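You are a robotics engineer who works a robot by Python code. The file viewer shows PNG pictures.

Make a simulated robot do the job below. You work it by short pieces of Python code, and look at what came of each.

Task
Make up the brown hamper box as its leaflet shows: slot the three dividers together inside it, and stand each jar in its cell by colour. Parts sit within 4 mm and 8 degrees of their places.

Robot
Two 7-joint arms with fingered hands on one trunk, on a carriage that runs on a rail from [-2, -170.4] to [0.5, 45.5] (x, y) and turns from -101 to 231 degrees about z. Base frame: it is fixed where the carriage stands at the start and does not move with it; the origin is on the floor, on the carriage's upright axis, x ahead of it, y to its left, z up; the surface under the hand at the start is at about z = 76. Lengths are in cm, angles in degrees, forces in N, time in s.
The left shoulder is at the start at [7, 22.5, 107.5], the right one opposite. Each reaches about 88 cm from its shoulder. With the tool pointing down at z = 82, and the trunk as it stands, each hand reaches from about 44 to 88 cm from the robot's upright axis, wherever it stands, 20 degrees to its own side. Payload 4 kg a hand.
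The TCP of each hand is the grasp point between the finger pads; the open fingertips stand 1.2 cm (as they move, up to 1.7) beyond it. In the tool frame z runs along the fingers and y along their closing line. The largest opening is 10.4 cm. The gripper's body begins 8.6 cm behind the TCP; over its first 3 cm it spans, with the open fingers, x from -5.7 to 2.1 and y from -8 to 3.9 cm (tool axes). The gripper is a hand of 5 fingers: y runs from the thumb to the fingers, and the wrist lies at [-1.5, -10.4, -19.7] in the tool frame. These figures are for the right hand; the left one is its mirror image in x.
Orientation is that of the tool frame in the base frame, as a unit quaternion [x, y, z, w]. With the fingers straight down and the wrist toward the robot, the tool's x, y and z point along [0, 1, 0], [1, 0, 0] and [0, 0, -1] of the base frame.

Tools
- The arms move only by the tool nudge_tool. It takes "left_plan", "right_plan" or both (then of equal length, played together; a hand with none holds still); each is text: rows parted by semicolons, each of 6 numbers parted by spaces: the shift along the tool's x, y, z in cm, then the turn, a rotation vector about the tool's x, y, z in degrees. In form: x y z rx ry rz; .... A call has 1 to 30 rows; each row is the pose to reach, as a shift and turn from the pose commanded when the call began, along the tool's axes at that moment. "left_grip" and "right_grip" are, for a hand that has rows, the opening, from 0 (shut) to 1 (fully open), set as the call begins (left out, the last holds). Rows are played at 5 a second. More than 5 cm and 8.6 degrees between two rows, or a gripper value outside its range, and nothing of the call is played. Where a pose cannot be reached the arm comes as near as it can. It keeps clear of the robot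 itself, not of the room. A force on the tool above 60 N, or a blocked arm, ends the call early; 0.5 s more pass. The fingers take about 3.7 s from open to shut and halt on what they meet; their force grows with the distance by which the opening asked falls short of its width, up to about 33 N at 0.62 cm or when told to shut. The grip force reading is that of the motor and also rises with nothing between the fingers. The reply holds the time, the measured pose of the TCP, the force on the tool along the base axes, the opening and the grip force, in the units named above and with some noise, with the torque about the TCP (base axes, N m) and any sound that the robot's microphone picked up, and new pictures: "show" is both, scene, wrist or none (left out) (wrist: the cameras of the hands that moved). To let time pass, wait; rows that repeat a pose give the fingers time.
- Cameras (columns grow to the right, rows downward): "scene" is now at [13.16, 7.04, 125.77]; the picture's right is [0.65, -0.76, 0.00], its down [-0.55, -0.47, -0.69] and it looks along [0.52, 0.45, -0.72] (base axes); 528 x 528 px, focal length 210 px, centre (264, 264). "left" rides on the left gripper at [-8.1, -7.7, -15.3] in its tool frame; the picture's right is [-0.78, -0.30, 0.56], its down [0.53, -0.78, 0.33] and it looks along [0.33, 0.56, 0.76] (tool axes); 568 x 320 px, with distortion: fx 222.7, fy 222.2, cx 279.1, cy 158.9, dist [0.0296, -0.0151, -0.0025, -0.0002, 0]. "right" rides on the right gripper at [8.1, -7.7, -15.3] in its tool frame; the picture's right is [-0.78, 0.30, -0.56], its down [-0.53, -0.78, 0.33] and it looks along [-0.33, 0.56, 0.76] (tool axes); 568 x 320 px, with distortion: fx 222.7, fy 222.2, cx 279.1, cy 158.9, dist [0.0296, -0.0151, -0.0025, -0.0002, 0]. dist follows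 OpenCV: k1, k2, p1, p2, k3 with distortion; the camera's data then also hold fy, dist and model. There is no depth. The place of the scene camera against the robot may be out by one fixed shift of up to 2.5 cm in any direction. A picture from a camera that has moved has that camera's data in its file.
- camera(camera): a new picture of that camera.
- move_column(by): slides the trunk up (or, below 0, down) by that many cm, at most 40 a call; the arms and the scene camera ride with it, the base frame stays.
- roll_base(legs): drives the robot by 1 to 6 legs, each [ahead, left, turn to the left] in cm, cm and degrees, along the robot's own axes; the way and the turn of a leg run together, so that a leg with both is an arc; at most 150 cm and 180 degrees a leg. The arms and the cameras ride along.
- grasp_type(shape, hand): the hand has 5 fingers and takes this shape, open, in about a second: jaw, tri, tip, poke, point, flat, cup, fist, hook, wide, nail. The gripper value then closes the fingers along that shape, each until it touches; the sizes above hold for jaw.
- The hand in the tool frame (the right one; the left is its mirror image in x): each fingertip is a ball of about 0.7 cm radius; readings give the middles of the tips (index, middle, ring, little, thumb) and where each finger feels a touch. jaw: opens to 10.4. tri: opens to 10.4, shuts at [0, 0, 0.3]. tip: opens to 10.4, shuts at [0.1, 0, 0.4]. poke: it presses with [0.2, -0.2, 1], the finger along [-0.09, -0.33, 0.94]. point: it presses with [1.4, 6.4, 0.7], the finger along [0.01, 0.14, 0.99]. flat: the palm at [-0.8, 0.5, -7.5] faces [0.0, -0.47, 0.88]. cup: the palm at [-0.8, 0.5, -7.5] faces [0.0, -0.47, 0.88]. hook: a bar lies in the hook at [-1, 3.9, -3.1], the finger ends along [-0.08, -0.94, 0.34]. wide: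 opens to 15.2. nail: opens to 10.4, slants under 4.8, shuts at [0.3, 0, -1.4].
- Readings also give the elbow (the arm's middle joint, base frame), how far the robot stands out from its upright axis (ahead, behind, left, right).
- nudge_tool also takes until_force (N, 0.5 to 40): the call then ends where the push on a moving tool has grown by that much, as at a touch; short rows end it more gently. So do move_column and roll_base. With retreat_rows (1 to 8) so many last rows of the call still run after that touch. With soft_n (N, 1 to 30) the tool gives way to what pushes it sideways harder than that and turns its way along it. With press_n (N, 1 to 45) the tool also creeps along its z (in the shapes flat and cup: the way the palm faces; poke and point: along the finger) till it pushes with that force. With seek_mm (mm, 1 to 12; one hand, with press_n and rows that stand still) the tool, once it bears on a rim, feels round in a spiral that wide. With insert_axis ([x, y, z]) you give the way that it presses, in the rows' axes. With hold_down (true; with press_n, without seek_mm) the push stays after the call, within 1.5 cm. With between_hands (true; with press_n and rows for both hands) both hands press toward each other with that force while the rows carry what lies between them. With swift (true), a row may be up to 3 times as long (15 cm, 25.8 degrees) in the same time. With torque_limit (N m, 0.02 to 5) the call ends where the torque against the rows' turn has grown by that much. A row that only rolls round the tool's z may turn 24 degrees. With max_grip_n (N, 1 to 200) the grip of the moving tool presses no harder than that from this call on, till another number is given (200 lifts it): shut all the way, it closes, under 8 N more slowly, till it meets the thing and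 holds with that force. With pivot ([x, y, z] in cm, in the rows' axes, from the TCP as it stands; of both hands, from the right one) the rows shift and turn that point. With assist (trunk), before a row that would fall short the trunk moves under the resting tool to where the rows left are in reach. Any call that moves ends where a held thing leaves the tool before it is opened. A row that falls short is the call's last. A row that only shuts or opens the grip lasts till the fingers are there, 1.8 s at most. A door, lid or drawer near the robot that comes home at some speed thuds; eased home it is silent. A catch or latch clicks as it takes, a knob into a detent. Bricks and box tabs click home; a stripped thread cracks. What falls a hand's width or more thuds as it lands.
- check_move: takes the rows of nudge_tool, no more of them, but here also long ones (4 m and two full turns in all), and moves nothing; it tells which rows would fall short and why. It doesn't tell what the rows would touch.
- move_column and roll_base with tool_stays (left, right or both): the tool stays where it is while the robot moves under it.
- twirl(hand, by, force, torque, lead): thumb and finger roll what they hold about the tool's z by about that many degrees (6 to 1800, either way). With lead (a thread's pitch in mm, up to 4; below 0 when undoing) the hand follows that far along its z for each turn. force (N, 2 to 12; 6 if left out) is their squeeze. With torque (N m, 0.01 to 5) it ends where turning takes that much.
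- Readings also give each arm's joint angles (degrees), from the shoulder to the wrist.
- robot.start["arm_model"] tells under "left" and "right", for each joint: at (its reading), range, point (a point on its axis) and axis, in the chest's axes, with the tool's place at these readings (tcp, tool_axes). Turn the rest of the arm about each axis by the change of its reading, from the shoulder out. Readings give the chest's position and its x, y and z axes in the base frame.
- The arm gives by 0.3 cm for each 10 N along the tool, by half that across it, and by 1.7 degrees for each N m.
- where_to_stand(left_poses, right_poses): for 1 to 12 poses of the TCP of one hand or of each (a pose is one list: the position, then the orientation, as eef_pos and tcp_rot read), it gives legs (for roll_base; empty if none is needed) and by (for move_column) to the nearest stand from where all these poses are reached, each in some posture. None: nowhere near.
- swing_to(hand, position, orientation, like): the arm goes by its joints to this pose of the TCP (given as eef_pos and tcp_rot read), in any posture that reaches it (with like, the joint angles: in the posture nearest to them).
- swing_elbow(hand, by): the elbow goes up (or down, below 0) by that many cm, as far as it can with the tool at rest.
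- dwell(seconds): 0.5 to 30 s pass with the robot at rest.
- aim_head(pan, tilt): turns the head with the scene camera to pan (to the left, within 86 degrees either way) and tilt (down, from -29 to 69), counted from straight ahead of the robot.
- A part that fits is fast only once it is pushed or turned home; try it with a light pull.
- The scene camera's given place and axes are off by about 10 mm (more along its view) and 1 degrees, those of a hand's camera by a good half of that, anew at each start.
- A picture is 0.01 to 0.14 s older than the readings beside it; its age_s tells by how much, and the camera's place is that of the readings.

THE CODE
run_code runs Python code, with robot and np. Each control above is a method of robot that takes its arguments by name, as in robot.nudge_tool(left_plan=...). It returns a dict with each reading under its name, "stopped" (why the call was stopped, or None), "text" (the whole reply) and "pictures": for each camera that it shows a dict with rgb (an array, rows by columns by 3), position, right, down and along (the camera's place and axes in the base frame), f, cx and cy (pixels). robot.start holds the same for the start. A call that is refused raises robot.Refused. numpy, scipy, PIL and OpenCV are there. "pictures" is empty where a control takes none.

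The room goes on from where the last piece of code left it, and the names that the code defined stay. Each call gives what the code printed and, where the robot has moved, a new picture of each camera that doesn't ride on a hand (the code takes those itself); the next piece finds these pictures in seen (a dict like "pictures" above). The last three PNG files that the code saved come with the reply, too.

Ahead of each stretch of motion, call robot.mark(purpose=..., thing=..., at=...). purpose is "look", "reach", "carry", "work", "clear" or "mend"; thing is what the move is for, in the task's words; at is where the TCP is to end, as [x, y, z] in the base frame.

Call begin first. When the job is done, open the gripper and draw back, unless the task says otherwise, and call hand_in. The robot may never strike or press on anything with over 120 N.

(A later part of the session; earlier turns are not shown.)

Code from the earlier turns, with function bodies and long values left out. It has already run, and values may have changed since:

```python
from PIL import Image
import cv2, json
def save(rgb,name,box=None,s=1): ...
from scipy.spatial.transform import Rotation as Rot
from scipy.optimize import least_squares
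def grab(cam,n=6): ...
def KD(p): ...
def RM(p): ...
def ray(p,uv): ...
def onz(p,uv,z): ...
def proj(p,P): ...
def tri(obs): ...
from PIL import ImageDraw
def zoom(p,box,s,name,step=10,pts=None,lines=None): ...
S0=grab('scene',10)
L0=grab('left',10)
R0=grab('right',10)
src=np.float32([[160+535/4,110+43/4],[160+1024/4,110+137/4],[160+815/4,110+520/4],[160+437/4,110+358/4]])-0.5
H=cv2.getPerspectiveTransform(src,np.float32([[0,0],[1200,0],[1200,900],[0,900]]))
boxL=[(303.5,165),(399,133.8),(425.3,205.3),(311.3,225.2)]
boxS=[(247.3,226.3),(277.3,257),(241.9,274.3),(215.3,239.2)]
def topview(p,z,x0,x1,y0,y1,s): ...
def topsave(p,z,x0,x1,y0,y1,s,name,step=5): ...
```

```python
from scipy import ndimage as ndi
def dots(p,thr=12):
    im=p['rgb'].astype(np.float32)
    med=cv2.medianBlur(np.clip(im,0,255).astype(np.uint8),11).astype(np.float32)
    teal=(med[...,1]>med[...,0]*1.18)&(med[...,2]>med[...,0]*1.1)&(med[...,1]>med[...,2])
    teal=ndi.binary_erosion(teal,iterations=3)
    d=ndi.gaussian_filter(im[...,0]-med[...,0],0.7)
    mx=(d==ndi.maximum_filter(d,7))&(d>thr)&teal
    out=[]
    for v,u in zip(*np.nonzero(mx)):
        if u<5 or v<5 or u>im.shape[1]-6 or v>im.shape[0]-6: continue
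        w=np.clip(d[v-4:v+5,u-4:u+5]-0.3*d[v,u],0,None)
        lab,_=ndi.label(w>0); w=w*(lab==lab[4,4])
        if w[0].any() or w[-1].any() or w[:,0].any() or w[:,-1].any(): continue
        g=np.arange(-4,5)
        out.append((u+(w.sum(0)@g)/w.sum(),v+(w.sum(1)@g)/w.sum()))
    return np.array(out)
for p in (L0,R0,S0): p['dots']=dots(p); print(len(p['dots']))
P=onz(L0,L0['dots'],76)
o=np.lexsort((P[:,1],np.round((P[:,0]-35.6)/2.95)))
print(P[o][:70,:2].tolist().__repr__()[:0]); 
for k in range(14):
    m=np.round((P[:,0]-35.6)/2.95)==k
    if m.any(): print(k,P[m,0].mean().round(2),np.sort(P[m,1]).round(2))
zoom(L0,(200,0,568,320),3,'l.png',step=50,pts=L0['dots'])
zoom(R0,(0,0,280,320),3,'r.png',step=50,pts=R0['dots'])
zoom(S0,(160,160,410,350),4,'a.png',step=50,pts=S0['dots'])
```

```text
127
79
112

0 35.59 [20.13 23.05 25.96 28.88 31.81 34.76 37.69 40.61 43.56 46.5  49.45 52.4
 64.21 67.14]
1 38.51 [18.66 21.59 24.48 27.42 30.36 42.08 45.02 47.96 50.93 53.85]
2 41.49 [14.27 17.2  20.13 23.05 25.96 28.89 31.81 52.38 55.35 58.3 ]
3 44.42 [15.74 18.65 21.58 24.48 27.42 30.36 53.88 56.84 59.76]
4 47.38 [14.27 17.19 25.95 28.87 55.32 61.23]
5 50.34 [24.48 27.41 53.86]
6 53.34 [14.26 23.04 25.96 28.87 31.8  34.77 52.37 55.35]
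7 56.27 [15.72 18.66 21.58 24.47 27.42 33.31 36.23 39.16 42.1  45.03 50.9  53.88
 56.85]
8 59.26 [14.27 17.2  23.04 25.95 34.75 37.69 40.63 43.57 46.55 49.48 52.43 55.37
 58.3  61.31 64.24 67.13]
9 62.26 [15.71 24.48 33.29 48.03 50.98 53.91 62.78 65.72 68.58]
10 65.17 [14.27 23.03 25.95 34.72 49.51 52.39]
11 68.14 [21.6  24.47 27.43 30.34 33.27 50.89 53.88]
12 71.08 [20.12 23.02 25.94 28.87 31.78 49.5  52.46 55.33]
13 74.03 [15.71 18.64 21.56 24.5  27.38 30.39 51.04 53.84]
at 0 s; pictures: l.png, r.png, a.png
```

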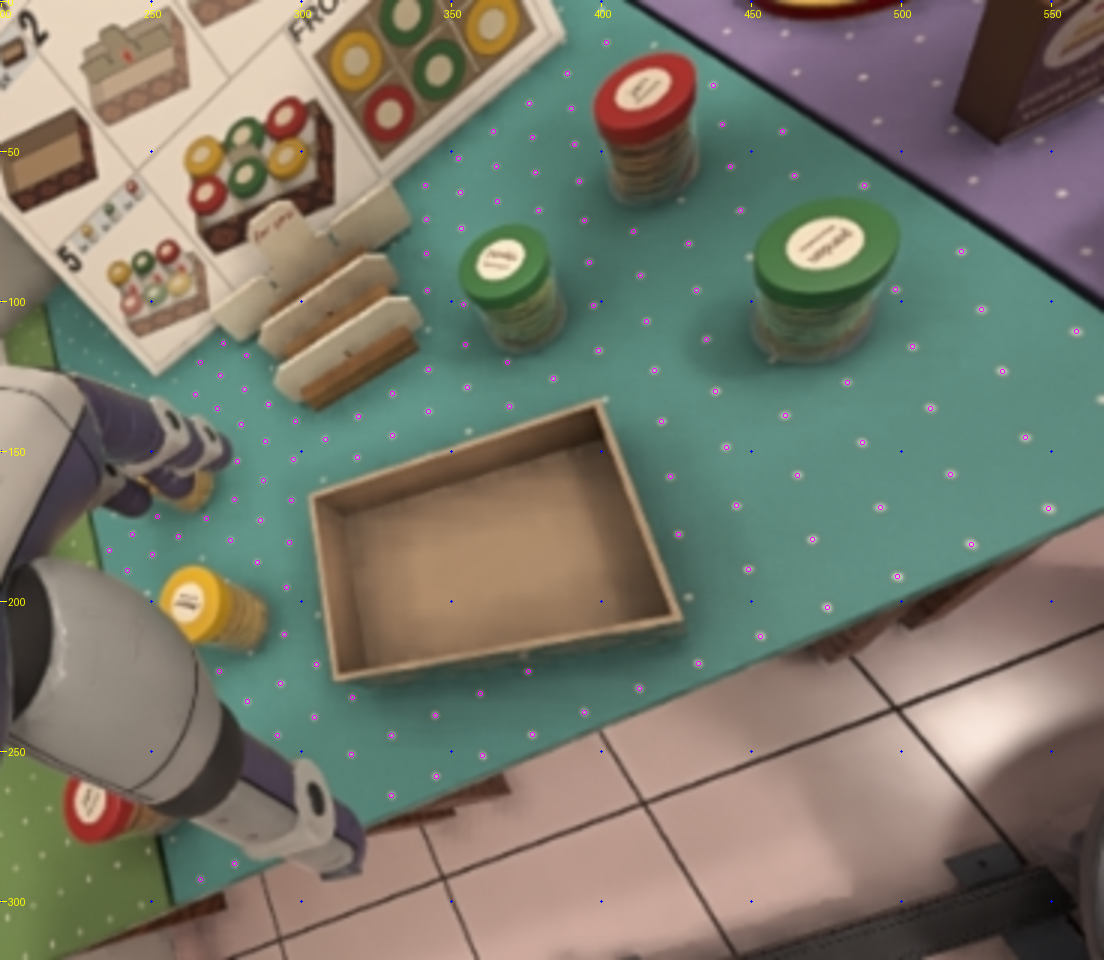

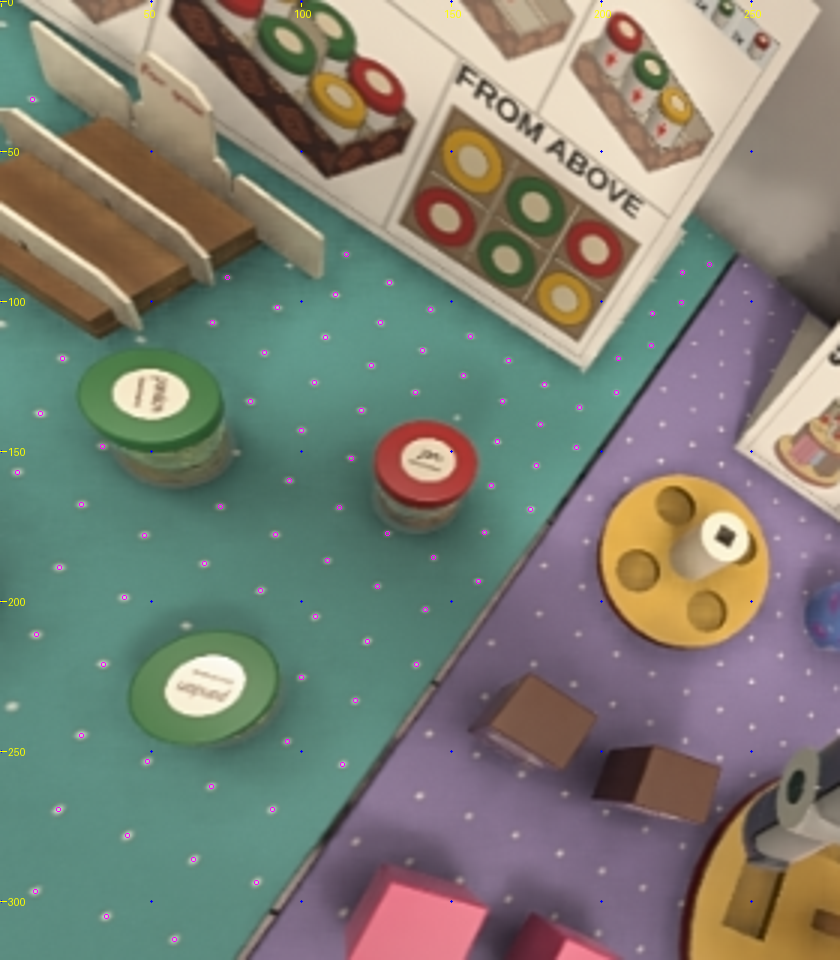

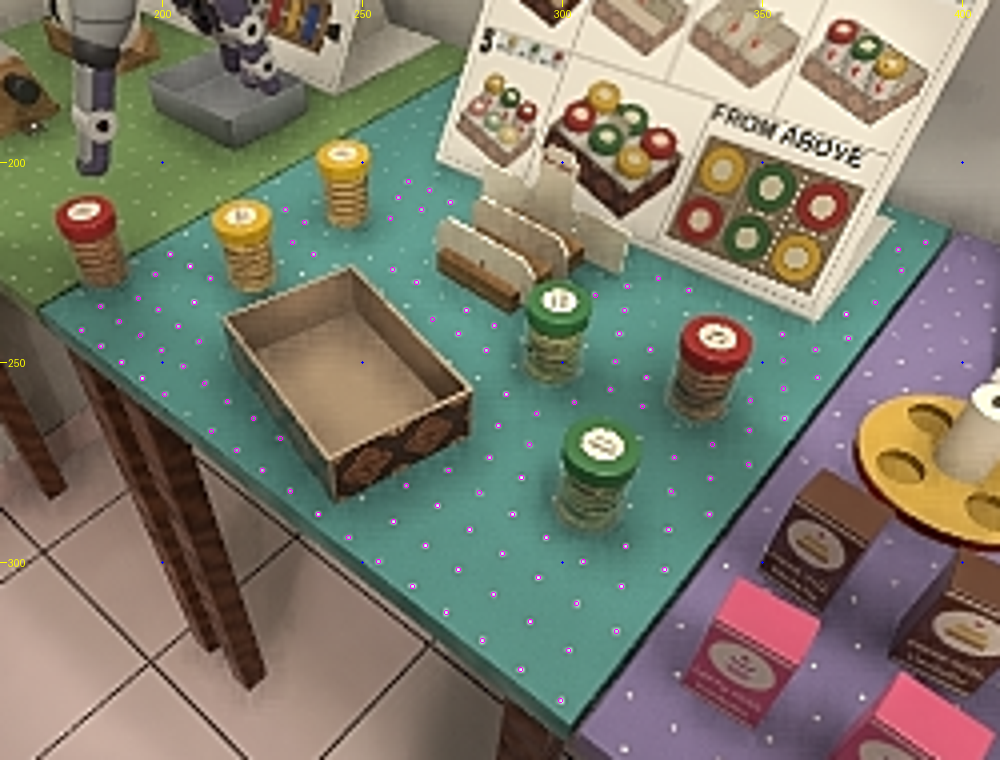

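```python
LAT=dict(x0=35.58,y0=14.26,a=2.94,b=2.94,z=76.)
def latP(ij,L=None):
    L=L or LAT; ij=np.array(ij,float)
    return np.c_[L['x0']+L['a']*ij[:,0],L['y0']+L['b']*(ij[:,1]+0.5*(ij[:,0]%2)),np.full(len(ij),L['z'])]
def latI(P,L=None):
    L=L or LAT
    i=np.round((P[:,0]-L['x0'])/L['a']); j=np.round((P[:,1]-L['y0'])/L['b']-0.5*(i%2)); return np.c_[i,j]
def adj(p,x):
    q=dict(p); R=RM(p)@Rot.from_rotvec(np.radians(x[3:6])).as_matrix().T
    q['position']=np.array(p['position'])+x[:3]; q['right'],q['down'],q['along']=R; return q
def pnp(p,x0=np.zeros(6),seed=None,verbose=True):
    D=p['dots']; x=np.array(x0,float)
    P=onz(adj(p,x),D,LAT['z'])
    c=np.array(seed) if seed is not None else P[np.argmin(np.linalg.norm(P-p['position'],axis=1))][:2]
    dist=np.linalg.norm(P[:,:2]-c,axis=1); order=np.argsort(dist)
    for n in (4,8,14,25,50,100,400,400):
        k=order[:n]; ij=latI(onz(adj(p,x),D[k],LAT['z'])); W=latP(ij); xp=x.copy()
        w=0.5 if n<25 else 0.01
        s=least_squares(lambda x:np.r_[(proj(adj(p,x),W)-D[k]).ravel(),w*(x-xp)],x,loss='cauchy',f_scale=0.5 if n>10 else 5); x=s.x
    e=np.linalg.norm(proj(adj(p,x),W)-D[k],axis=1); ok=e<0.8
    q=adj(p,x); q['ij']=ij[ok]; q['uv']=D[k][ok]; q['x']=x; q['raw']=p
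    if verbose: print('pnp',x.round(2),'n',ok.sum(),len(ok),'rms',np.sqrt(np.mean(e[ok]**2)).round(3))
    return q
L0c=pnp(L0)
R0c=pnp(R0,[-0.6,0.9,0,0,0,0],seed=(42,18))
S0c=pnp(S0,[0,-1,-2.3,0,0,0],seed=(37,18))
for p,n in [(R0c,'r'),(S0c,'a')]: topsave(p,76,25,90,5,85,13,n+'.png')
for q in (L0c,R0c,S0c):
    def f(x):
        L=dict(LAT); L['a']=x[6]
        return (proj(adj(q,x),latP(q['ij'],L))-q['uv']).ravel()
    s=least_squares(f,np.r_[np.zeros(6),2.94]); print(s.x,s.x[6],np.sqrt(np.mean(s.fun**2)))
```

```text
pnp [ 0.29  0.37  0.17 -0.38  0.49 -0.03] n 127 127 rms 0.302
pnp [-0.5   0.72 -0.57  0.46 -0.    1.55] n 79 79 rms 0.324
pnp [ 1.93 -0.95 -1.93 -0.07  1.76  0.78] n 112 112 rms 0.201
[-0.21 -0.05 -0.06  0.05 -0.36  0.03  2.96] 2.9604230780709972 0.10591417529993342
[-0.14  0.62  0.41 -0.77 -0.3  -0.16  2.97] 2.969613231778828 0.09489302575344744
[-0.16  0.08  0.03 -0.1  -0.16 -0.06  2.96] 2.9561043221743204 0.1301165257917129
at 0 s; pictures: r.png, a.png
```

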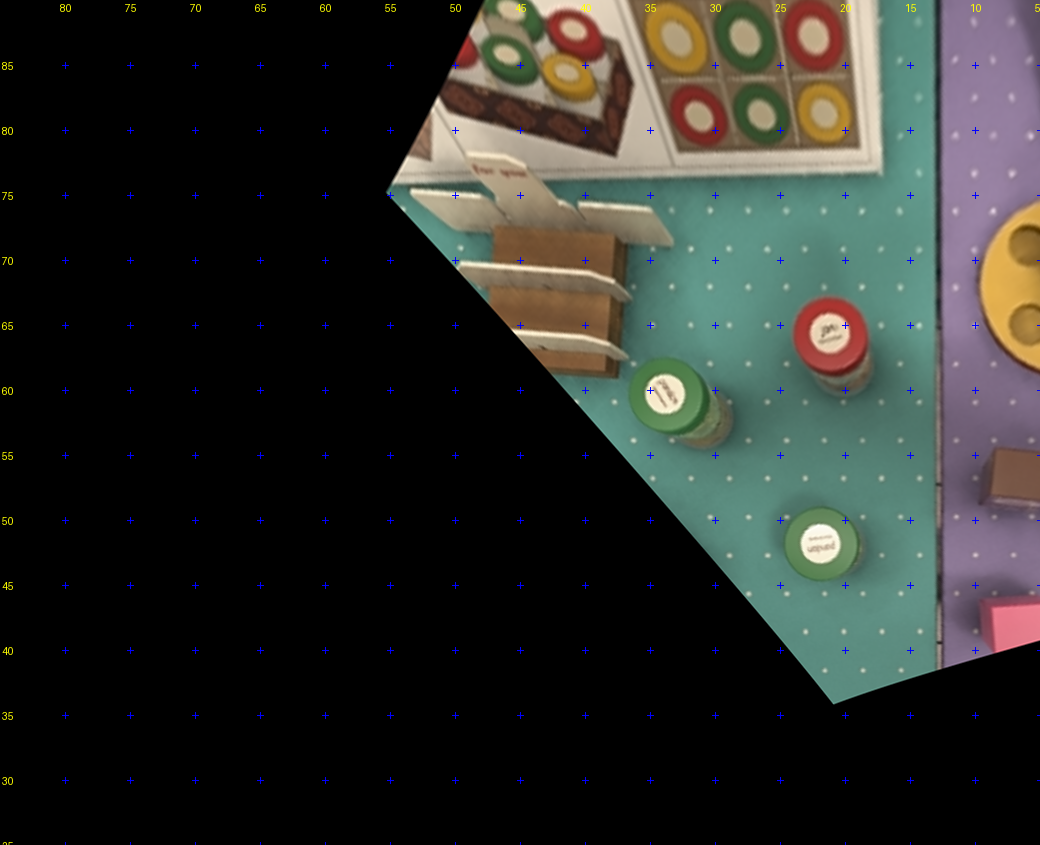

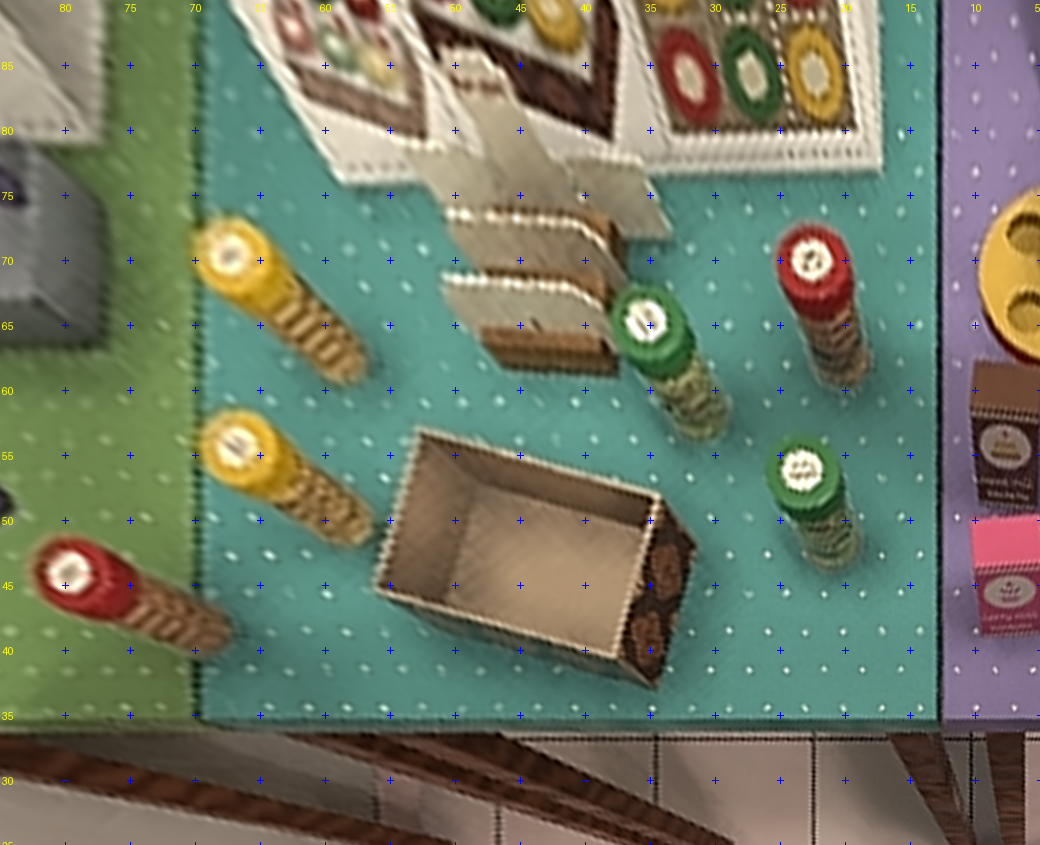

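```python
LAT['a']=2.961
L0c=pnp(L0)
R0c=pnp(R0,[-0.6,0.9,0,0,0,1.4],seed=(42,18))
S0c=pnp(S0,S0c['x'],seed=(37,18))
B=[]
for a,b in zip(boxL,boxS): 
    t=tri([(L0c,a),(S0c,b)]); print(t); B.append(t[0])
B=np.array(B); print(np.linalg.norm(B-np.roll(B,1,0),axis=1))
print('jars')
print(tri([(L0c,(366.5,86)),(S0c,(299.3,234.7)),(R0c,(49.8,130.7))]))
print(tri([(L0c,(414.3,29.3)),(S0c,(338.6,243.3)),(R0c,(142.3,152.6))]))
print(tri([(L0c,(474.7,81)),(S0c,(310,270.7)),(R0c,(68,228))]))
print(tri([(L0c,(262,200.5)),(S0c,(219.8,213.5))]))
print(onz(S0c,(245.2,198),82.7),onz(S0c,(180.7,212.2),82.7))
print('long')
print(tri([(L0c,(329.3,60.3)),(R0c,(107.2,78))]))
print(tri([(L0c,(336.5,73.5)),(R0c,(106.5,92))]))
print(tri([(L0c,(270,104)),(R0c,(10.5,7))]))
zoom(R0,(0,0,115,118),9,'r.png')
zoom(L0,(210,170,310,300),8,'l.png')
```

```text
pnp [ 0.08  0.33  0.11 -0.33  0.12  0.  ] n 127 127 rms 0.15
pnp [-0.62  1.18 -0.28 -0.12 -0.23  1.43] n 79 79 rms 0.159
pnp [ 1.71 -0.85 -1.9  -0.19  1.54  0.7 ] n 112 112 rms 0.186
(array([52.62, 47.86, 81.01]), [array([0. , 0.1]), array([ 0., -0.])])
(array([48.13, 31.48, 80.89]), [array([-0.1, -0.2]), array([-0.1,  0.1])])
(array([37.09, 34.62, 80.82]), [array([-0. , -0.1]), array([-0.,  0.])])
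(array([41.71, 51.14, 80.76]), [array([-0. ,  0.3]), array([ 0.2, -0.1])])
[11.4  16.99 11.47 17.16]
jars
(array([57.95, 30.98, 83.15]), [array([-0.2,  0. ]), array([0.2, 0. ]), array([-0.3,  0.1])])
(array([61.91, 20.18, 83.26]), [array([-0.5, -0.3]), array([0.2, 0.2]), array([-0.5,  0.2])])
(array([48.08, 20.79, 83.11]), [array([-0.3, -0.2]), array([0. , 0.1]), array([-0.2,  0.2])])
(array([49.67, 57.81, 83.14]), [array([-0. , -0.1]), array([-0., -0.])])
[62.77 58.81 82.7 ] [41.77 69.36 82.7 ]
long
(array([71.51, 32.88, 80.92]), [array([-0.2, -0.1]), array([0. , 0.3])])
(array([71.25, 32.93, 76.64]), [array([-0.1, -0. ]), array([0. , 0.1])])
(array([72.48, 49.3 , 80.96]), [array([-0.1, -0. ]), array([0. , 0.1])])
at 0 s; pictures: r.png, l.png
```

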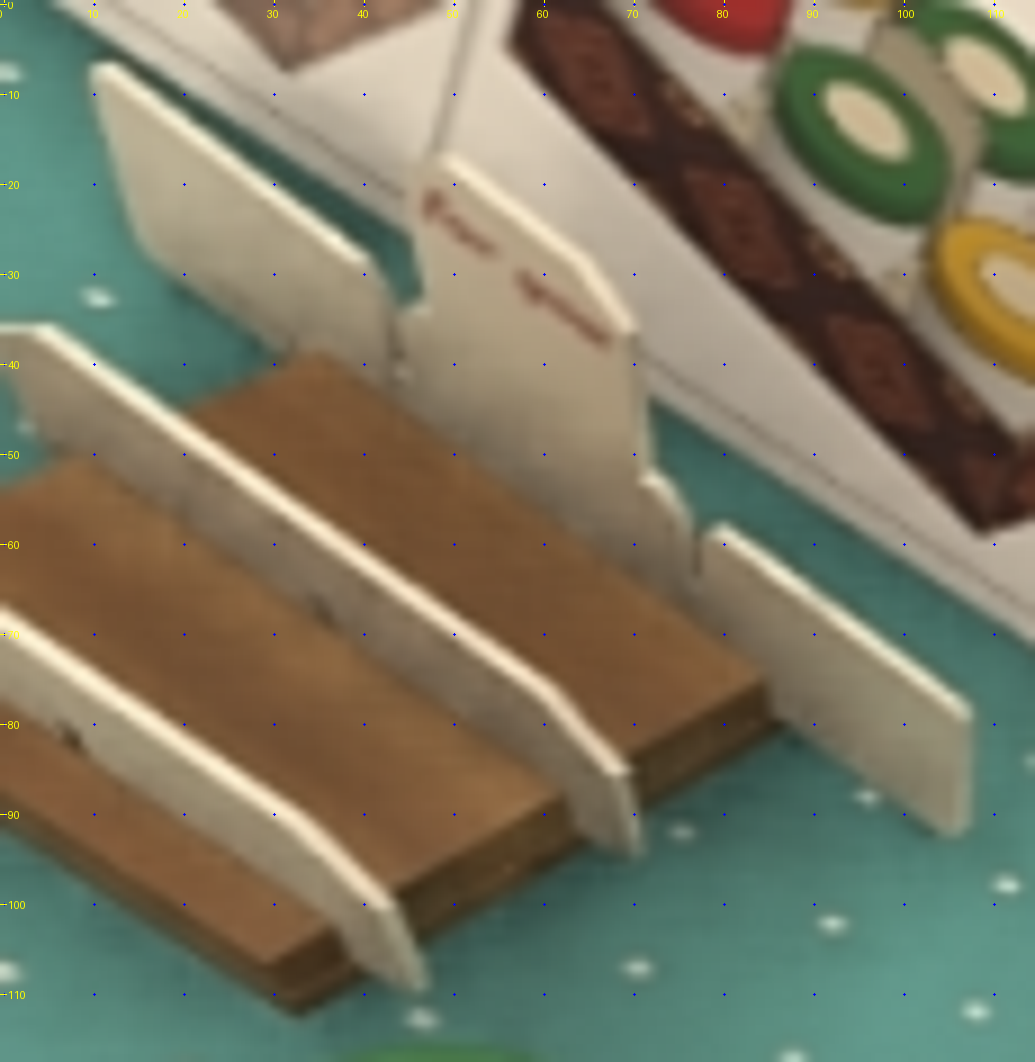

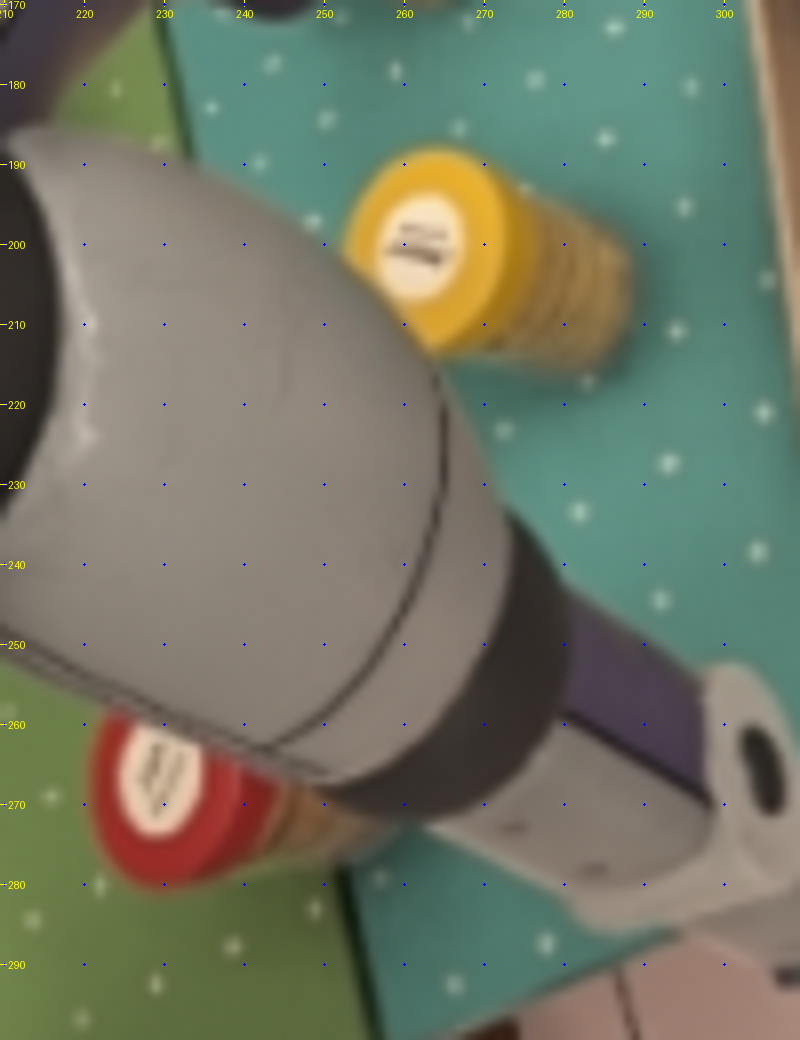

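```python
print('short2 (middle)')
print(tri([(L0c,(321,85)),(R0c,(60.8,76))]))
print(tri([(L0c,(287.5,108)),(R0c,(4.8,36))]))
print(tri([(L0c,(328,85)),(R0c,(69,85))]))
print('short1 (front)')
print(tri([(L0c,(328.3,99)),(R0c,(33.5,90.5))]))
print(tri([(L0c,(335.7,99)),(R0c,(42.3,100))]))
print(tri([(L0c,(292.8,122.3)),(S0c,(271.3,214))]))
print('tab')
print(tri([(L0c,(292,66.8)),(R0c,(64.3,28.5))]))
print(tri([(L0c,(283.2,73.7)),(R0c,(49.3,17))]))
print('rack',tri([(L0c,(339.3,115.7)),(R0c,(32.7,112.7))]),tri([(L0c,(336.5,111)),(R0c,(30,106.7))]))
def planeview(p,o,ex,ey,a0,a1,b0,b1,s):
    A,Bv=np.meshgrid(np.arange(a0,a1,1/s),np.arange(b1,b0,-1/s))
    P=np.array(o)+A.reshape(-1,1)*np.array(ex)+Bv.reshape(-1,1)*np.array(ey)
    uv=proj(p,P).astype(np.float32)
    im=cv2.remap(p['rgb'].astype(np.float32),uv[:,0].reshape(A.shape),uv[:,1].reshape(A.shape),cv2.INTER_CUBIC)
    im=Image.fromarray(np.clip(im,0,255).astype(np.uint8)); d=ImageDraw.Draw(im)
    for a in range(int(np.ceil(a0)),int(a1)+1):
        d.text(((a-a0)*s-4,0),str(a),fill=(255,255,0))
        for b in range(int(np.ceil(b0)),int(b1)+1):
            u,v=(a-a0)*s,(b1-b)*s; d.line([u-2,v,u+2,v],fill=(0,0,255)); d.line([u,v-2,u,v+2],fill=(0,0,255))
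    for b in range(int(np.ceil(b0)),int(b1)+1): d.text((0,(b1-b)*s-5),str(b),fill=(255,255,0))
    return im
def vstack(ims,name):
    W=max(i.width for i in ims); im=Image.new('RGB',(W,sum(i.height for i in ims))); y=0
    for i in ims: im.paste(i,(0,y)); y+=i.height
    im.save(name)
def dirs(yaw):
    a=np.radians(yaw); return np.array([np.cos(a),np.sin(a),0]),np.array([-np.sin(a),np.cos(a),0])
Z=np.array([0,0,1.])
n,t=dirs(-3.3)
vstack([planeview(p,(71.85,41.1,76),-t,Z,-10,10,-1,9.5,50) for p in (L0c,R0c)],'l.png')
```

```text
short2 (middle)
(array([67.04, 37.07, 80.96]), [array([-0.1, -0. ]), array([0. , 0.1])])
(array([67.6 , 45.77, 81.06]), [array([-0.1, -0. ]), array([0. , 0.1])])
(array([66.97, 35.91, 79.77]), [array([-0.2, -0.1]), array([0. , 0.2])])
short1 (front)
(array([62.58, 37.39, 81.03]), [array([-0.1, -0. ]), array([0. , 0.1])])
(array([62.38, 36.23, 79.92]), [array([-0.1, -0. ]), array([0. , 0.2])])
(array([62.78, 46.01, 81.37]), [array([0.1, 0.3]), array([ 0.1, -0.2])])
tab
(array([72.1 , 39.85, 85.48]), [array([-0.1, -0. ]), array([0. , 0.2])])
(array([72.27, 42.2 , 85.47]), [array([-0.1, -0.1]), array([0.1, 0.2])])
rack (array([61.09, 37.46, 76.14]), [array([0.2, 0.1]), array([-0.1, -0.3])]) (array([61.11, 37.39, 78.08]), [array([0.1, 0. ]), array([-0. , -0.1])])
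at 0 s; pictures: l.png
```

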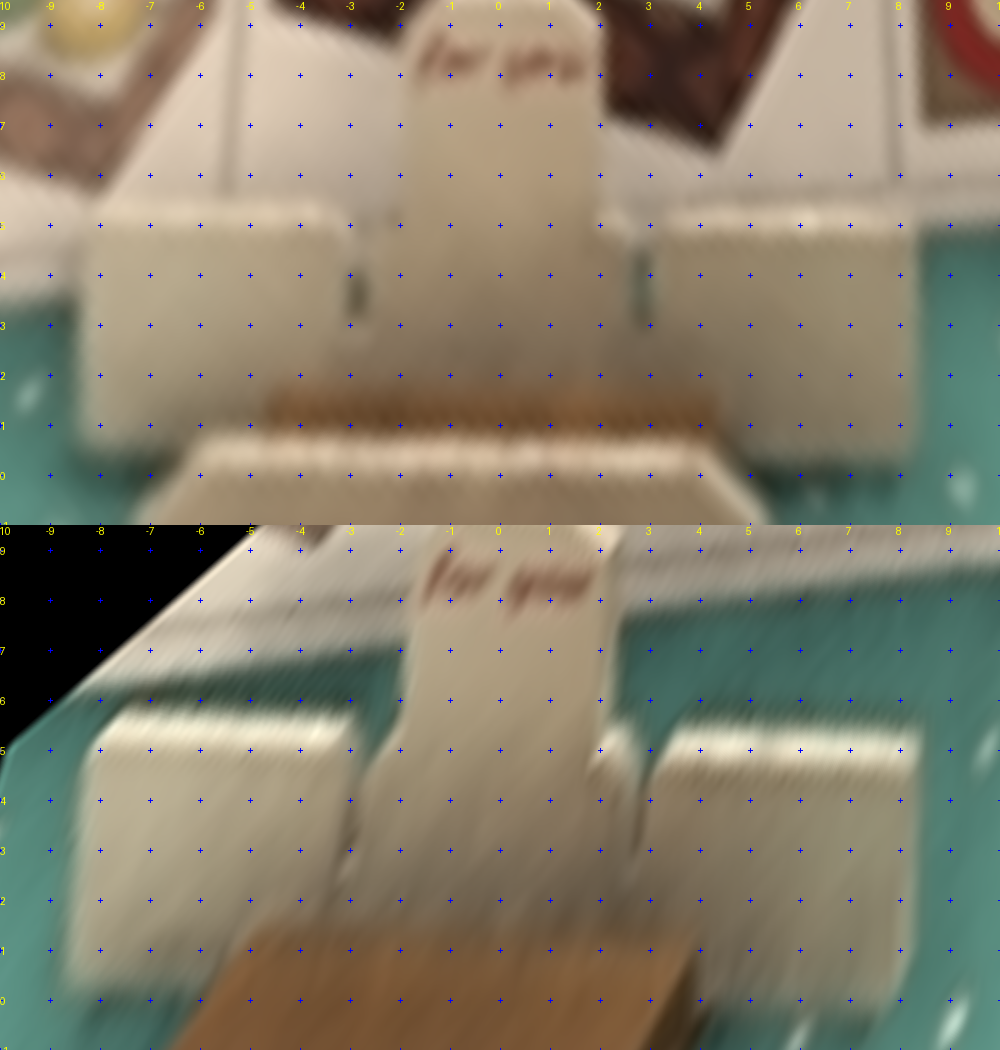

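```python
R0m=np.array([[0,1,0],[1,0,0],[0,0,-1.]]).T
def Rz(a): return Rot.from_euler('z',a,degrees=True).as_matrix()
def Rv(v): return Rot.from_rotvec(np.radians(v)).as_matrix()
def ori(yaw,rx=0,ry=0): return Rz(yaw)@R0m@Rv([0,ry,0])@Rv([rx,0,0])
def quat(R): return Rot.from_matrix(R).as_quat()
AM=robot.start['arm_model']
def fk(h,q):
    m=AM[h]; R=np.eye(3); t=np.zeros(3); pts=[]
    for i in range(7):
        a=np.array(m['axis'][i]); a=a/np.linalg.norm(a); p=np.array(m['point'][i]); pts.append(R@p+t)
        Ri=Rv(a*(q[i]-m['at'][i])); t=R@(p-Ri@p)+t; R=R@Ri
    return R@np.array(m['tcp'])+t,R@np.array(m['tool_axes']).T,pts
def ik(h,P,R,base,q0=None):
    bx,by,bz,hd=base; Rb=Rz(hd); P=Rb.T@(np.array(P)-[bx,by,bz]); R=Rb.T@R
    rg=np.array(AM[h]['range']); mid=rg.mean(1); hw=(rg[:,1]-rg[:,0])/2
    q0=np.array(AM[h]['at'] if q0 is None else q0,float)
    def f(q):
        p,r,_=fk(h,q); return np.r_[p-P,np.degrees(Rot.from_matrix(r@R.T).as_rotvec())*0.3,0.3*((q-mid)/hw)**3]
    s=least_squares(f,np.clip(q0,rg[:,0]+1,rg[:,1]-1),bounds=(rg[:,0],rg[:,1]),max_nfev=60)
    return s.x,np.linalg.norm(s.fun[:6]),np.min(hw-abs(s.x-mid)),fk(h,s.x)[2][3]
print('leaflet',tri([(L0c,(163,29)),(S0c,(293.3,120.5))]),tri([(L0c,(251.5,125)),(S0c,(268.7,199))]))
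bc=B.mean(0); ed=(B[0]-B[1]+B[3]-B[2]); byaw=np.degrees(np.arctan2(-ed[0],ed[1])); print(bc,byaw)
U,V=dirs(byaw)
def bp(u,v,z): return np.r_[(bc+u*U+v*V)[:2],z]
RP=[((72.2,41,84.5),-3),((72.2,41,92),-3),(bp(0,0,84.3),byaw),((62.7,39,80.5),-3),(bp(2.5,-2.85,80.5),byaw+90),(bp(2.5,2.85,80.5),byaw+90),(bp(-2.85,0,83),byaw+90),((48,21,83),50),((62,20,83),20),(bp(2.85,-5.7,83),byaw+45)]
LP=[((41.5,68.7,83),0),((49.7,57.8,83),-30),((62.3,58.3,83),-40),(bp(-2.85,5.7,83),byaw),(bp(-2.85,-5.7,83),byaw-30),(bp(2.85,5.7,83),byaw-45)]
f=lambda L:[list(map(float,np.r_[p,quat(ori(y))])) for p,y in L]
print(robot.where_to_stand(left_poses=f(LP),right_poses=f(RP))['text'])
for base in [(0.4,40,107.5,0),(0.4,40,120,0),(0.3,30,115,0)]:
    print(base)
    for h,L in (('right',RP),('left',LP)):
        for p,y in L:
            q,e,m,el=ik(h,p,ori(y),base); print(' ',h,np.round(p),round(y),q.round(0),round(e,2),round(m),el.round(0))
```

```text
leaflet (array([ 88.94,  57.99, 102.46]), [array([0.2, 0.1]), array([ 0. , -0.2])]) (array([75.59, 58.34, 76.6 ]), [array([-0.2, -0.3]), array([-0.1,  0.2])])
[44.89 41.27 80.87] -15.476024373150306
legs: [[0.52, 43.85, 0.0], [0.0, 0.0, 15.0]]
by: 0.0
(0.4, 40, 107.5, 0)
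  right [72. 41. 84.] -3 [  93.    6. -102.   61. -116.   63. -112.] 0.0 29 [ 41. -24.   1.]
  right [72. 41. 92.] -3 [ 100.    6. -100.   61. -110.   68. -116.] 0.0 29 [ 41. -24.   5.]
  right [45. 41. 84.] -15 [ 110.    8. -114.  119. -113.   84.  -51.] 0.0 25 [ 39. -26.  11.]
  right [63. 39. 80.] -3 [  93.   17. -106.   89. -126.   69.  -93.] 0.0 38 [ 40. -31.   1.]
  right [47. 38. 80.] 75 [ 111.   30. -129.  114.  -91.   21. -172.] 0.5 0 [ 36. -38.   9.]
  right [48. 43. 80.] 75 [ 102.   25. -117.  107.  -91.   29. -172.] 0.19 0 [ 38. -35.   6.]
  right [42. 42. 83.] 75 [  96.   33. -106.  120. -103.   41. -162.] 0.01 10 [ 36. -39.   3.]
  right [48 21 83] 50 [  94.   66. -103.  122.  -99.   44. -172.] 0.03 0 [ 23. -53.   1.]
  right [62 20 83] 20 [  89.   51.  -97.  100. -114.   51. -142.] 0.0 30 [ 30. -48.  -1.]
  right [46. 35. 83.] 30 [  88.   41.  -98.  128. -130.   66. -113.] 0.01 16 [ 34. -43.  -1.]
  left [42. 69. 83.] 0 [ 47.  83. -57. 142.  47. -69.  64.] 0.01 2 [12. 56. -3.]
  left [50. 58. 83.] -30 [ 65.  61. -70. 124.  59. -63.  35.] 0.0 20 [24. 51. -7.]
  left [62. 58. 83.] -40 [ 68.  47. -67.  93.  74. -60.   3.] 0.0 51 [30. 46. -8.]
  left [44. 48. 83.] -15 [-66. 147.  54. 135.  47. -61. 102.] 0.01 0 [34. 40. 11.]
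  left [41. 37. 83.] -45 [ 79.  28. -89. 128.  49. -71.  59.] 0.0 16 [37. 37. -6.]
  left [49. 46. 83.] -60 [ 69.  44. -73. 115.  72. -61.   9.] 0.0 29 [31. 45. -9.]
(0.4, 40, 120, 0)
  right [72. 41. 84.] -3 [  81.    3. -105.   53. -125.   54. -109.] 0.0 26 [ 41. -22.  -6.]
  right [72. 41. 92.] -3 [  88.    6. -103.   59. -120.   60. -110.] 0.0 29 [ 41. -24.  -2.]
  right [45. 41. 84.] -15 [  91.    7. -120.  112. -132.   86.  -48.] 0.0 27 [ 41. -25.  -1.]
  right [63. 39. 80.] -3 [  79.   14. -109.   80. -138.   62.  -89.] 0.0 26 [ 40. -29.  -7.]
  right [47. 38. 80.] 75 [ 100.   21. -141.  104. -123.    6. -144.] 0.01 6 [ 39. -33.   4.]
  right [48. 43. 80.] 75 [ 100.   11. -140.   97. -119.    5. -141.] 0.02 7 [ 40. -28.   4.]
  right [42. 42. 83.] 75 [  89.   27. -121.  112. -124.   27. -150.] 0.0 22 [ 38. -36.  -2.]
  right [48 21 83] 50 [  83.   60. -114.  114. -116.   28. -165.] 0.01 7 [ 25. -51.  -3.]
  right [62 20 83] 20 [  77.   47. -101.   93. -127.   40. -136.] 0.0 36 [ 31. -46.  -6.]
  right [46. 35. 83.] 30 [  66.   39.  -97.  120. -151.   62. -115.] 0.01 13 [ 32. -42. -11.]
  left [42. 69. 83.] 0 [  7.  71. -38. 133.  23. -62.  63.] 0.01 11 [ 10.  54. -12.]
  left [50. 58. 83.] -30 [ 39.  55. -61. 116.  42. -56.  30.] 0.0 28 [ 21.  49. -16.]
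  left [62. 58. 83.] -40 [ 50.  42. -59.  86.  64. -53.  -4.] 0.0 58 [ 28.  44. -16.]
  left [44. 48. 83.] -15 [ 46.  41. -78. 126.  19. -79.  67.] 0.0 18 [ 27.  43. -18.]
  left [41. 37. 83.] -45 [ 48.  28. -80. 120.  28. -70.  43.] 0.0 24 [ 30.  37. -21.]
  left [49. 46. 83.] -60 [ 47.  40. -67. 108.  58. -56.  -0.] 0.0 36 [ 28.  43. -18.]
(0.3, 30, 115, 0)
  right [72. 41. 84.] -3 [  82.  -14. -101.   34. -120.   58. -116.] 0.01 9 [ 39. -12.  -5.]
  right [72. 41. 92.] -3 [  90.  -12. -100.   40. -115.   64. -117.] 0.01 11 [ 40. -14.  -0.]
  right [45. 41. 84.] -15 [  95.   -8. -113.  100. -120.   88.  -51.] 0.01 15 [ 40. -16.   2.]
  right [63. 39. 80.] -3 [  83.   -1. -107.   70. -130.   66.  -90.] 0.0 22 [ 41. -20.  -5.]
  right [47. 38. 80.] 75 [  92.   17. -119.  101. -107.   26. -160.] 0.01 12 [ 40. -30.   0.]
  right [48. 43. 80.] 75 [  87.    9. -112.   91. -103.   31. -165.] 0.01 7 [ 41. -26.  -2.]
  right [42. 42. 83.] 75 [  92.   12. -113.  106. -116.   34. -146.] 0.0 26 [ 41. -28.   0.]
  right [48 21 83] 50 [  83.   48. -105.  118. -124.   41. -147.] 0.0 25 [ 31. -47.  -3.]
  right [62 20 83] 20 [  83.   36. -101.   95. -128.   50. -125.] 0.0 36 [ 35. -41.  -4.]
  right [46. 35. 83.] 30 [  83.   20. -105.  115. -141.   66. -101.] 0.01 23 [ 39. -33.  -5.]
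  left [42. 69. 83.] 0 [-23.  54.  18. 129.  45. -69.  23.] 0.0 15 [  1.  50. -19.]
  left [50. 58. 83.] -30 [ 38.  70. -53. 117.  62. -50.  15.] 0.0 27 [16. 54. -9.]
  left [62. 58. 83.] -40 [ 53.  52. -55.  85.  78. -56. -17.] 0.0 59 [ 25.  48. -13.]
  left [44. 48. 83.] -15 [ 48.  61. -71. 134.  32. -70.  60.] 0.0 10 [ 21.  51. -12.]
  left [41. 37. 83.] -45 [ 52.  47. -75. 132.  40. -66.  38.] 0.0 12 [ 27.  46. -15.]
  left [49. 46. 83.] -60 [ 50.  56. -62. 112.  75. -56. -12.] 0.0 32 [ 23.  50. -13.]
at 0 s; pictures: scene
```

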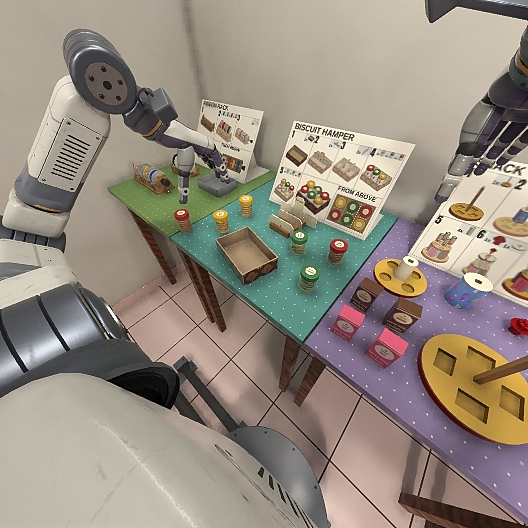

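```python
import time
def rod(a,t):
    K=np.array([[0,-a[2],a[1]],[a[2],0,-a[0]],[-a[1],a[0],0]]); return np.eye(3)+np.sin(t)*K+(1-np.cos(t))*K@K
AMn={h:dict(ax=np.array(AM[h]['axis'])/np.linalg.norm(AM[h]['axis'],axis=1)[:,None],pt=np.array(AM[h]['point']),at=np.array(AM[h]['at']),rg=np.array(AM[h]['range']),tcp=np.array(AM[h]['tcp']),R=np.array(AM[h]['tool_axes']).T) for h in AM}
def fkj(h,q):
    m=AMn[h]; R=np.eye(3); t=np.zeros(3); P=[];A=[]
    for i in range(7):
        p=m['pt'][i]; P.append(R@p+t); A.append(R@m['ax'][i])
        Ri=rod(m['ax'][i],np.radians(q[i]-m['at'][i])); t=R@(p-Ri@p)+t; R=R@Ri
    p=R@m['tcp']+t; P=np.array(P);A=np.array(A)
    return p,R@m['R'],np.r_[np.cross(A,p-P).T,20*A.T],P
def ik2(h,P,R,base,q0,it=60):
    bx,by,bz,hd=base; Rb=Rz(hd); P=Rb.T@(np.array(P)-[bx,by,bz]); R=Rb.T@R
    rg=AMn[h]['rg']; q=np.array(q0,float)
    for k in range(it):
        p,r,J,pts=fkj(h,q); e=np.r_[P-p,20*Rot.from_matrix(R@r.T).as_rotvec()]
        Ji=J.T@np.linalg.inv(J@J.T+0.5*np.eye(6))
        g=np.exp(-(q-rg[:,0])/20)-np.exp(-(rg[:,1]-q)/20)
        nv=np.linalg.svd(J)[2][-1]
        dq=np.degrees(Ji@e)+(np.clip(25*nv@g,-3,3)*nv if k<it-4 else 0)
        q=np.clip(q+dq*min(1,12/max(abs(dq).max(),1e-9)),rg[:,0],rg[:,1])
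    return q,np.linalg.norm(e),min((q-rg[:,0]).min(),(rg[:,1]-q).min()),pts[3]
for base in [(0.4,44,107.5,15),(0.4,38,107.5,10),(0.4,35,107.5,0),(0.4,35,107.5,10),(0.4,35,115,10),(0.4,30,107.5,15),(0.4,25,107.5,20),(0.4,25,115,20)]:
    out=[]
    for h,L in (('right',RP),('left',LP)):
        q=AM[h]['at']; o=[]
        for p,y in L:
            q,e,m,el=ik2(h,p,ori(y),base,q); o.append(round(m) if e<0.1 else -1)
        out.append(o)
    print(base,out)
```

```text
(0.4, 44, 107.5, 15) [[41, 42, 8, 32, -1, 1, 9, -1, 24, 3], [6, -1, -1, -1, -1, -1]]
(0.4, 38, 107.5, 10) [[43, 43, 20, 36, 4, 9, 17, 4, 34, 10], [10, 4, -1, -1, -1, -1]]
(0.4, 35, 107.5, 0) [[21, 21, 24, 32, 1, 3, 17, 12, 37, 20], [6, 21, 52, 6, 11, 28]]
(0.4, 35, 107.5, 10) [[38, 38, 25, 37, 9, 12, 20, 12, 35, 12], [12, 7, -1, -1, -1, -1]]
(0.4, 35, 115, 10) [[37, 38, 26, 29, 17, 19, 24, 17, 34, 16], [16, 32, 58, 18, 23, 40]]
(0.4, 30, 107.5, 15) [[38, 38, 27, 38, 19, 20, 22, 11, 32, 13], [20, 6, -1, -1, -1, -1]]
(0.4, 25, 107.5, 20) [[38, 38, 26, 38, 25, 25, 24, 9, 30, 16], [18, 4, -1, -1, -1, -1]]
(0.4, 25, 115, 20) [[36, 38, 25, 32, 28, 28, 28, 13, 26, 19], [7, -1, -1, -1, -1, -1]]
at 0 s; pictures: none, as the robot has not moved
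```

```python
robot.mark(purpose="reach",thing="long divider",at=[72.2,41.0,84.5])
r=robot.roll_base(legs=[[0.4,35,0],[0,0,10]]); print(r['stopped'],r['robot x, y, heading'])
L1=grab('left',6);R1=grab('right',6)
r=robot.move_column(by=7,tool_stays='right'); print(r['stopped'])
robot.mark(purpose="look",thing="hamper box and dividers",at=[float(v) for v in r['right_eef_pos']])
r=robot.aim_head(pan=-3,tilt=54); print(r['text'])
ST=r
L2=grab('left',6);R2=grab('right',6);S2=grab('scene',6)
save(L2['rgb'],'l.png',None,2);save(R2['rgb'],'r.png',None,2)
```

```text
None [0.07, 35.37, 10.2]
None
time: 6.3
left_eef_pos: [30.84, 85.96, 108.59]
left_tcp_rot: [0.643, 0.766, 0.0, 0.0]
left_wrist_force: [0.9, -0.6, -0.3]
left_torque: [-0.03, 0.0, 0.02]
left_gripper_width: 10.37
left_gripper_force: 0.1
left_shape: jaw
left_fingertips: [[-0.58, 5.82, 0.32], [1.13, 5.93, 0.35], [2.83, 6.01, -0.06], [4.26, 5.79, -1.91], [-0.04, -5.95, 0.26]]
left_joint angles: [-11.1, 74.4, 52.1, 124.0, 83.0, -98.1, 21.5]
left_elbow: [-2.82, 91.39, 106.65]
right_eef_pos: [53.99, 49.8, 109.65]
right_tcp_rot: [0.641, 0.768, -0.001, -0.001]
right_wrist_force: [0.2, 0.2, -0.3]
right_torque: [-0.03, 0.01, 0.0]
right_gripper_width: 10.36
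right_gripper_force: 0.0
right_shape: jaw
right_fingertips: [[0.47, 5.84, 0.28], [-1.11, 5.92, 0.42], [-2.86, 5.84, -0.01], [-4.31, 5.76, -1.85], [0.02, -5.88, 0.24]]
right_joint angles: [113.9, 12.8, -92.9, 93.8, -103.0, 85.1, -98.2]
right_elbow: [42.53, 14.51, 127.92]
trunk travel left (down, up): [-64.0, 30.0]
robot x, y, heading: [0.08, 35.38, 10.2]
stands out: [62.8, 55.4, 62.6, 226.2]
chest position: [0.37, 35.46, 114.52]
chest axes: [[0.9842, 0.1771, 0.0], [-0.1771, 0.9842, 0.0], [0.0, 0.0, 1.0]]
head pan, tilt: [-2.9, 54.0]
at 6 s; pictures: scene, l.png, r.png
```

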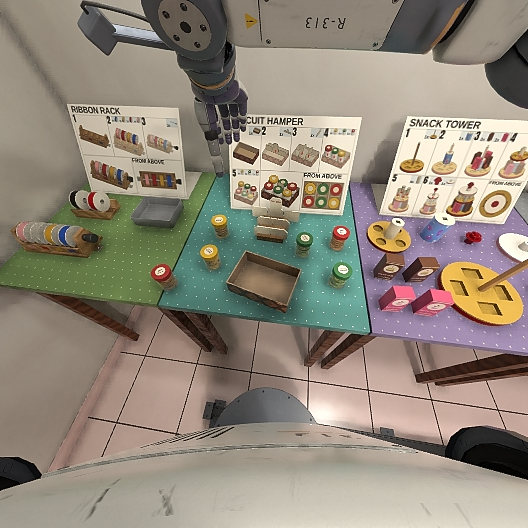

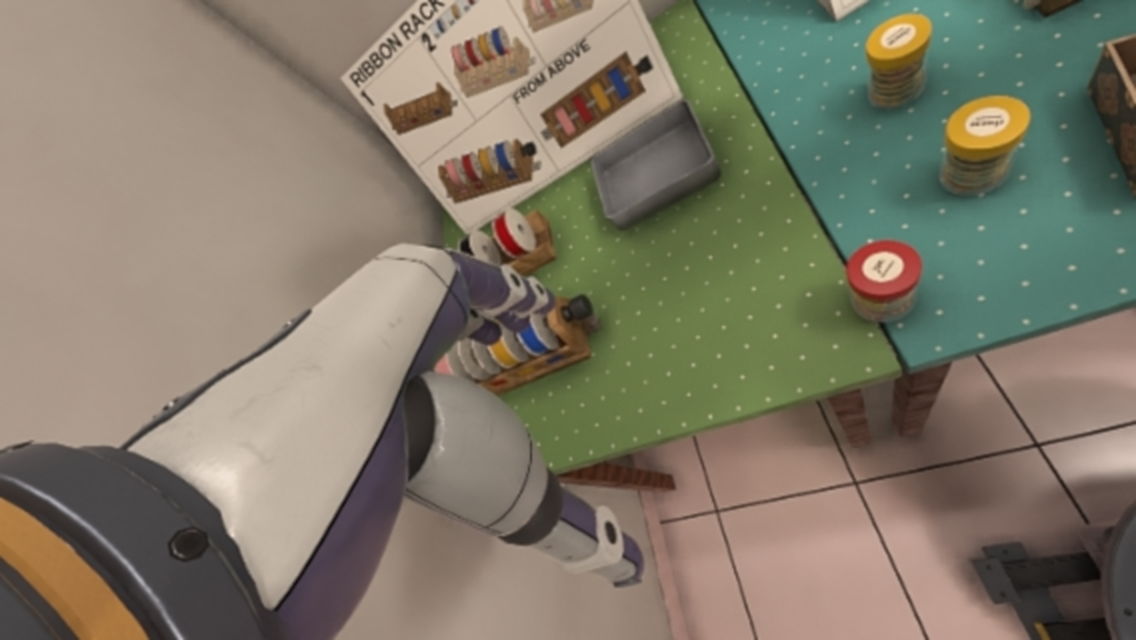

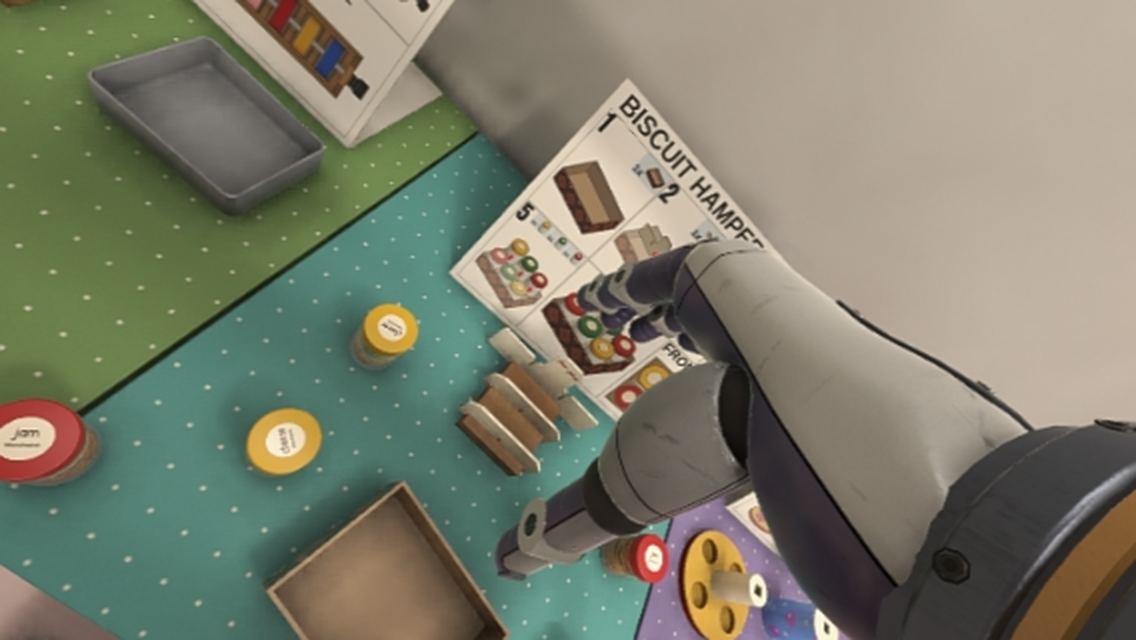

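```python
r=robot.camera(camera='right'); print(r.keys()); print(r['text'])
for i in range(3):
    p=robot.camera(camera='right')['pictures']['right']; print(p['position'],np.array(p['right']).tolist())
LAT['a']=2.961
HE={}
def he_from(q):
    R=RM(q['raw']); return np.r_[R@q['x'][:3],R@q['x'][3:]]
HE['left']=he_from(L0c);HE['right']=he_from(R0c);HE['scene']=he_from(S0c)
def reg(p,cam,seed=None,x0=None):
    p['dots']=dots(p); R=RM(p)
    if x0 is None: x0=np.r_[R.T@HE[cam][:3],R.T@HE[cam][3:]]
    q=pnp(p,x0,seed); print('   pred',np.round(x0,2)); q['cam']=cam; return q
L1c=reg(L1,'left');L2c=reg(L2,'left');R1c=reg(R1,'right');R2c=reg(R2,'right')
S2c=reg(S2,'scene',seed=(40,27),x0=np.r_[1.7,-0.85,-1.9,RM(S2).T@HE['scene'][3:]])
for p,n in [(R2c,'r'),(S2c,'a')]: topsave(p,76,25,90,5,85,13,n+'.png')
```

```text
dict_keys(['stopped', 'text', 'taken', 'pictures'])
taken
[ 45.07  56.36 124.78] [0.4304, -0.712, 0.5547]
[ 45.07  56.36 124.78] [0.4304, -0.712, 0.5547]
[ 45.07  56.36 124.78] [0.4304, -0.712, 0.5547]
pnp [-0.29 -0.32  0.06 -0.27  0.07  0.12] n 55 55 rms 0.121
   pred [ 0.02  0.34  0.11 -0.35  0.06  0.  ]
pnp [-0.44 -0.31 -0.18 -0.29  0.15  0.05] n 84 84 rms 0.126
   pred [ 0.02  0.34  0.11 -0.35  0.06 -0.  ]
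pnp [-1.22  0.4  -0.31 -0.16 -0.23  1.31] n 133 133 rms 0.149
   pred [-0.82  1.05 -0.28 -0.07 -0.25  1.43]
pnp [-1.12  0.56 -0.23 -0.12 -0.23  1.42] n 132 132 rms 0.158
   pred [-0.82  1.05 -0.28 -0.08 -0.25  1.43]
pnp [ 0.38 -1.05 -1.91  0.67  1.33  0.58] n 151 152 rms 0.173
   pred [ 1.7  -0.85 -1.9   0.78  1.4   0.58]
at 6 s; pictures: r.png, a.png
```

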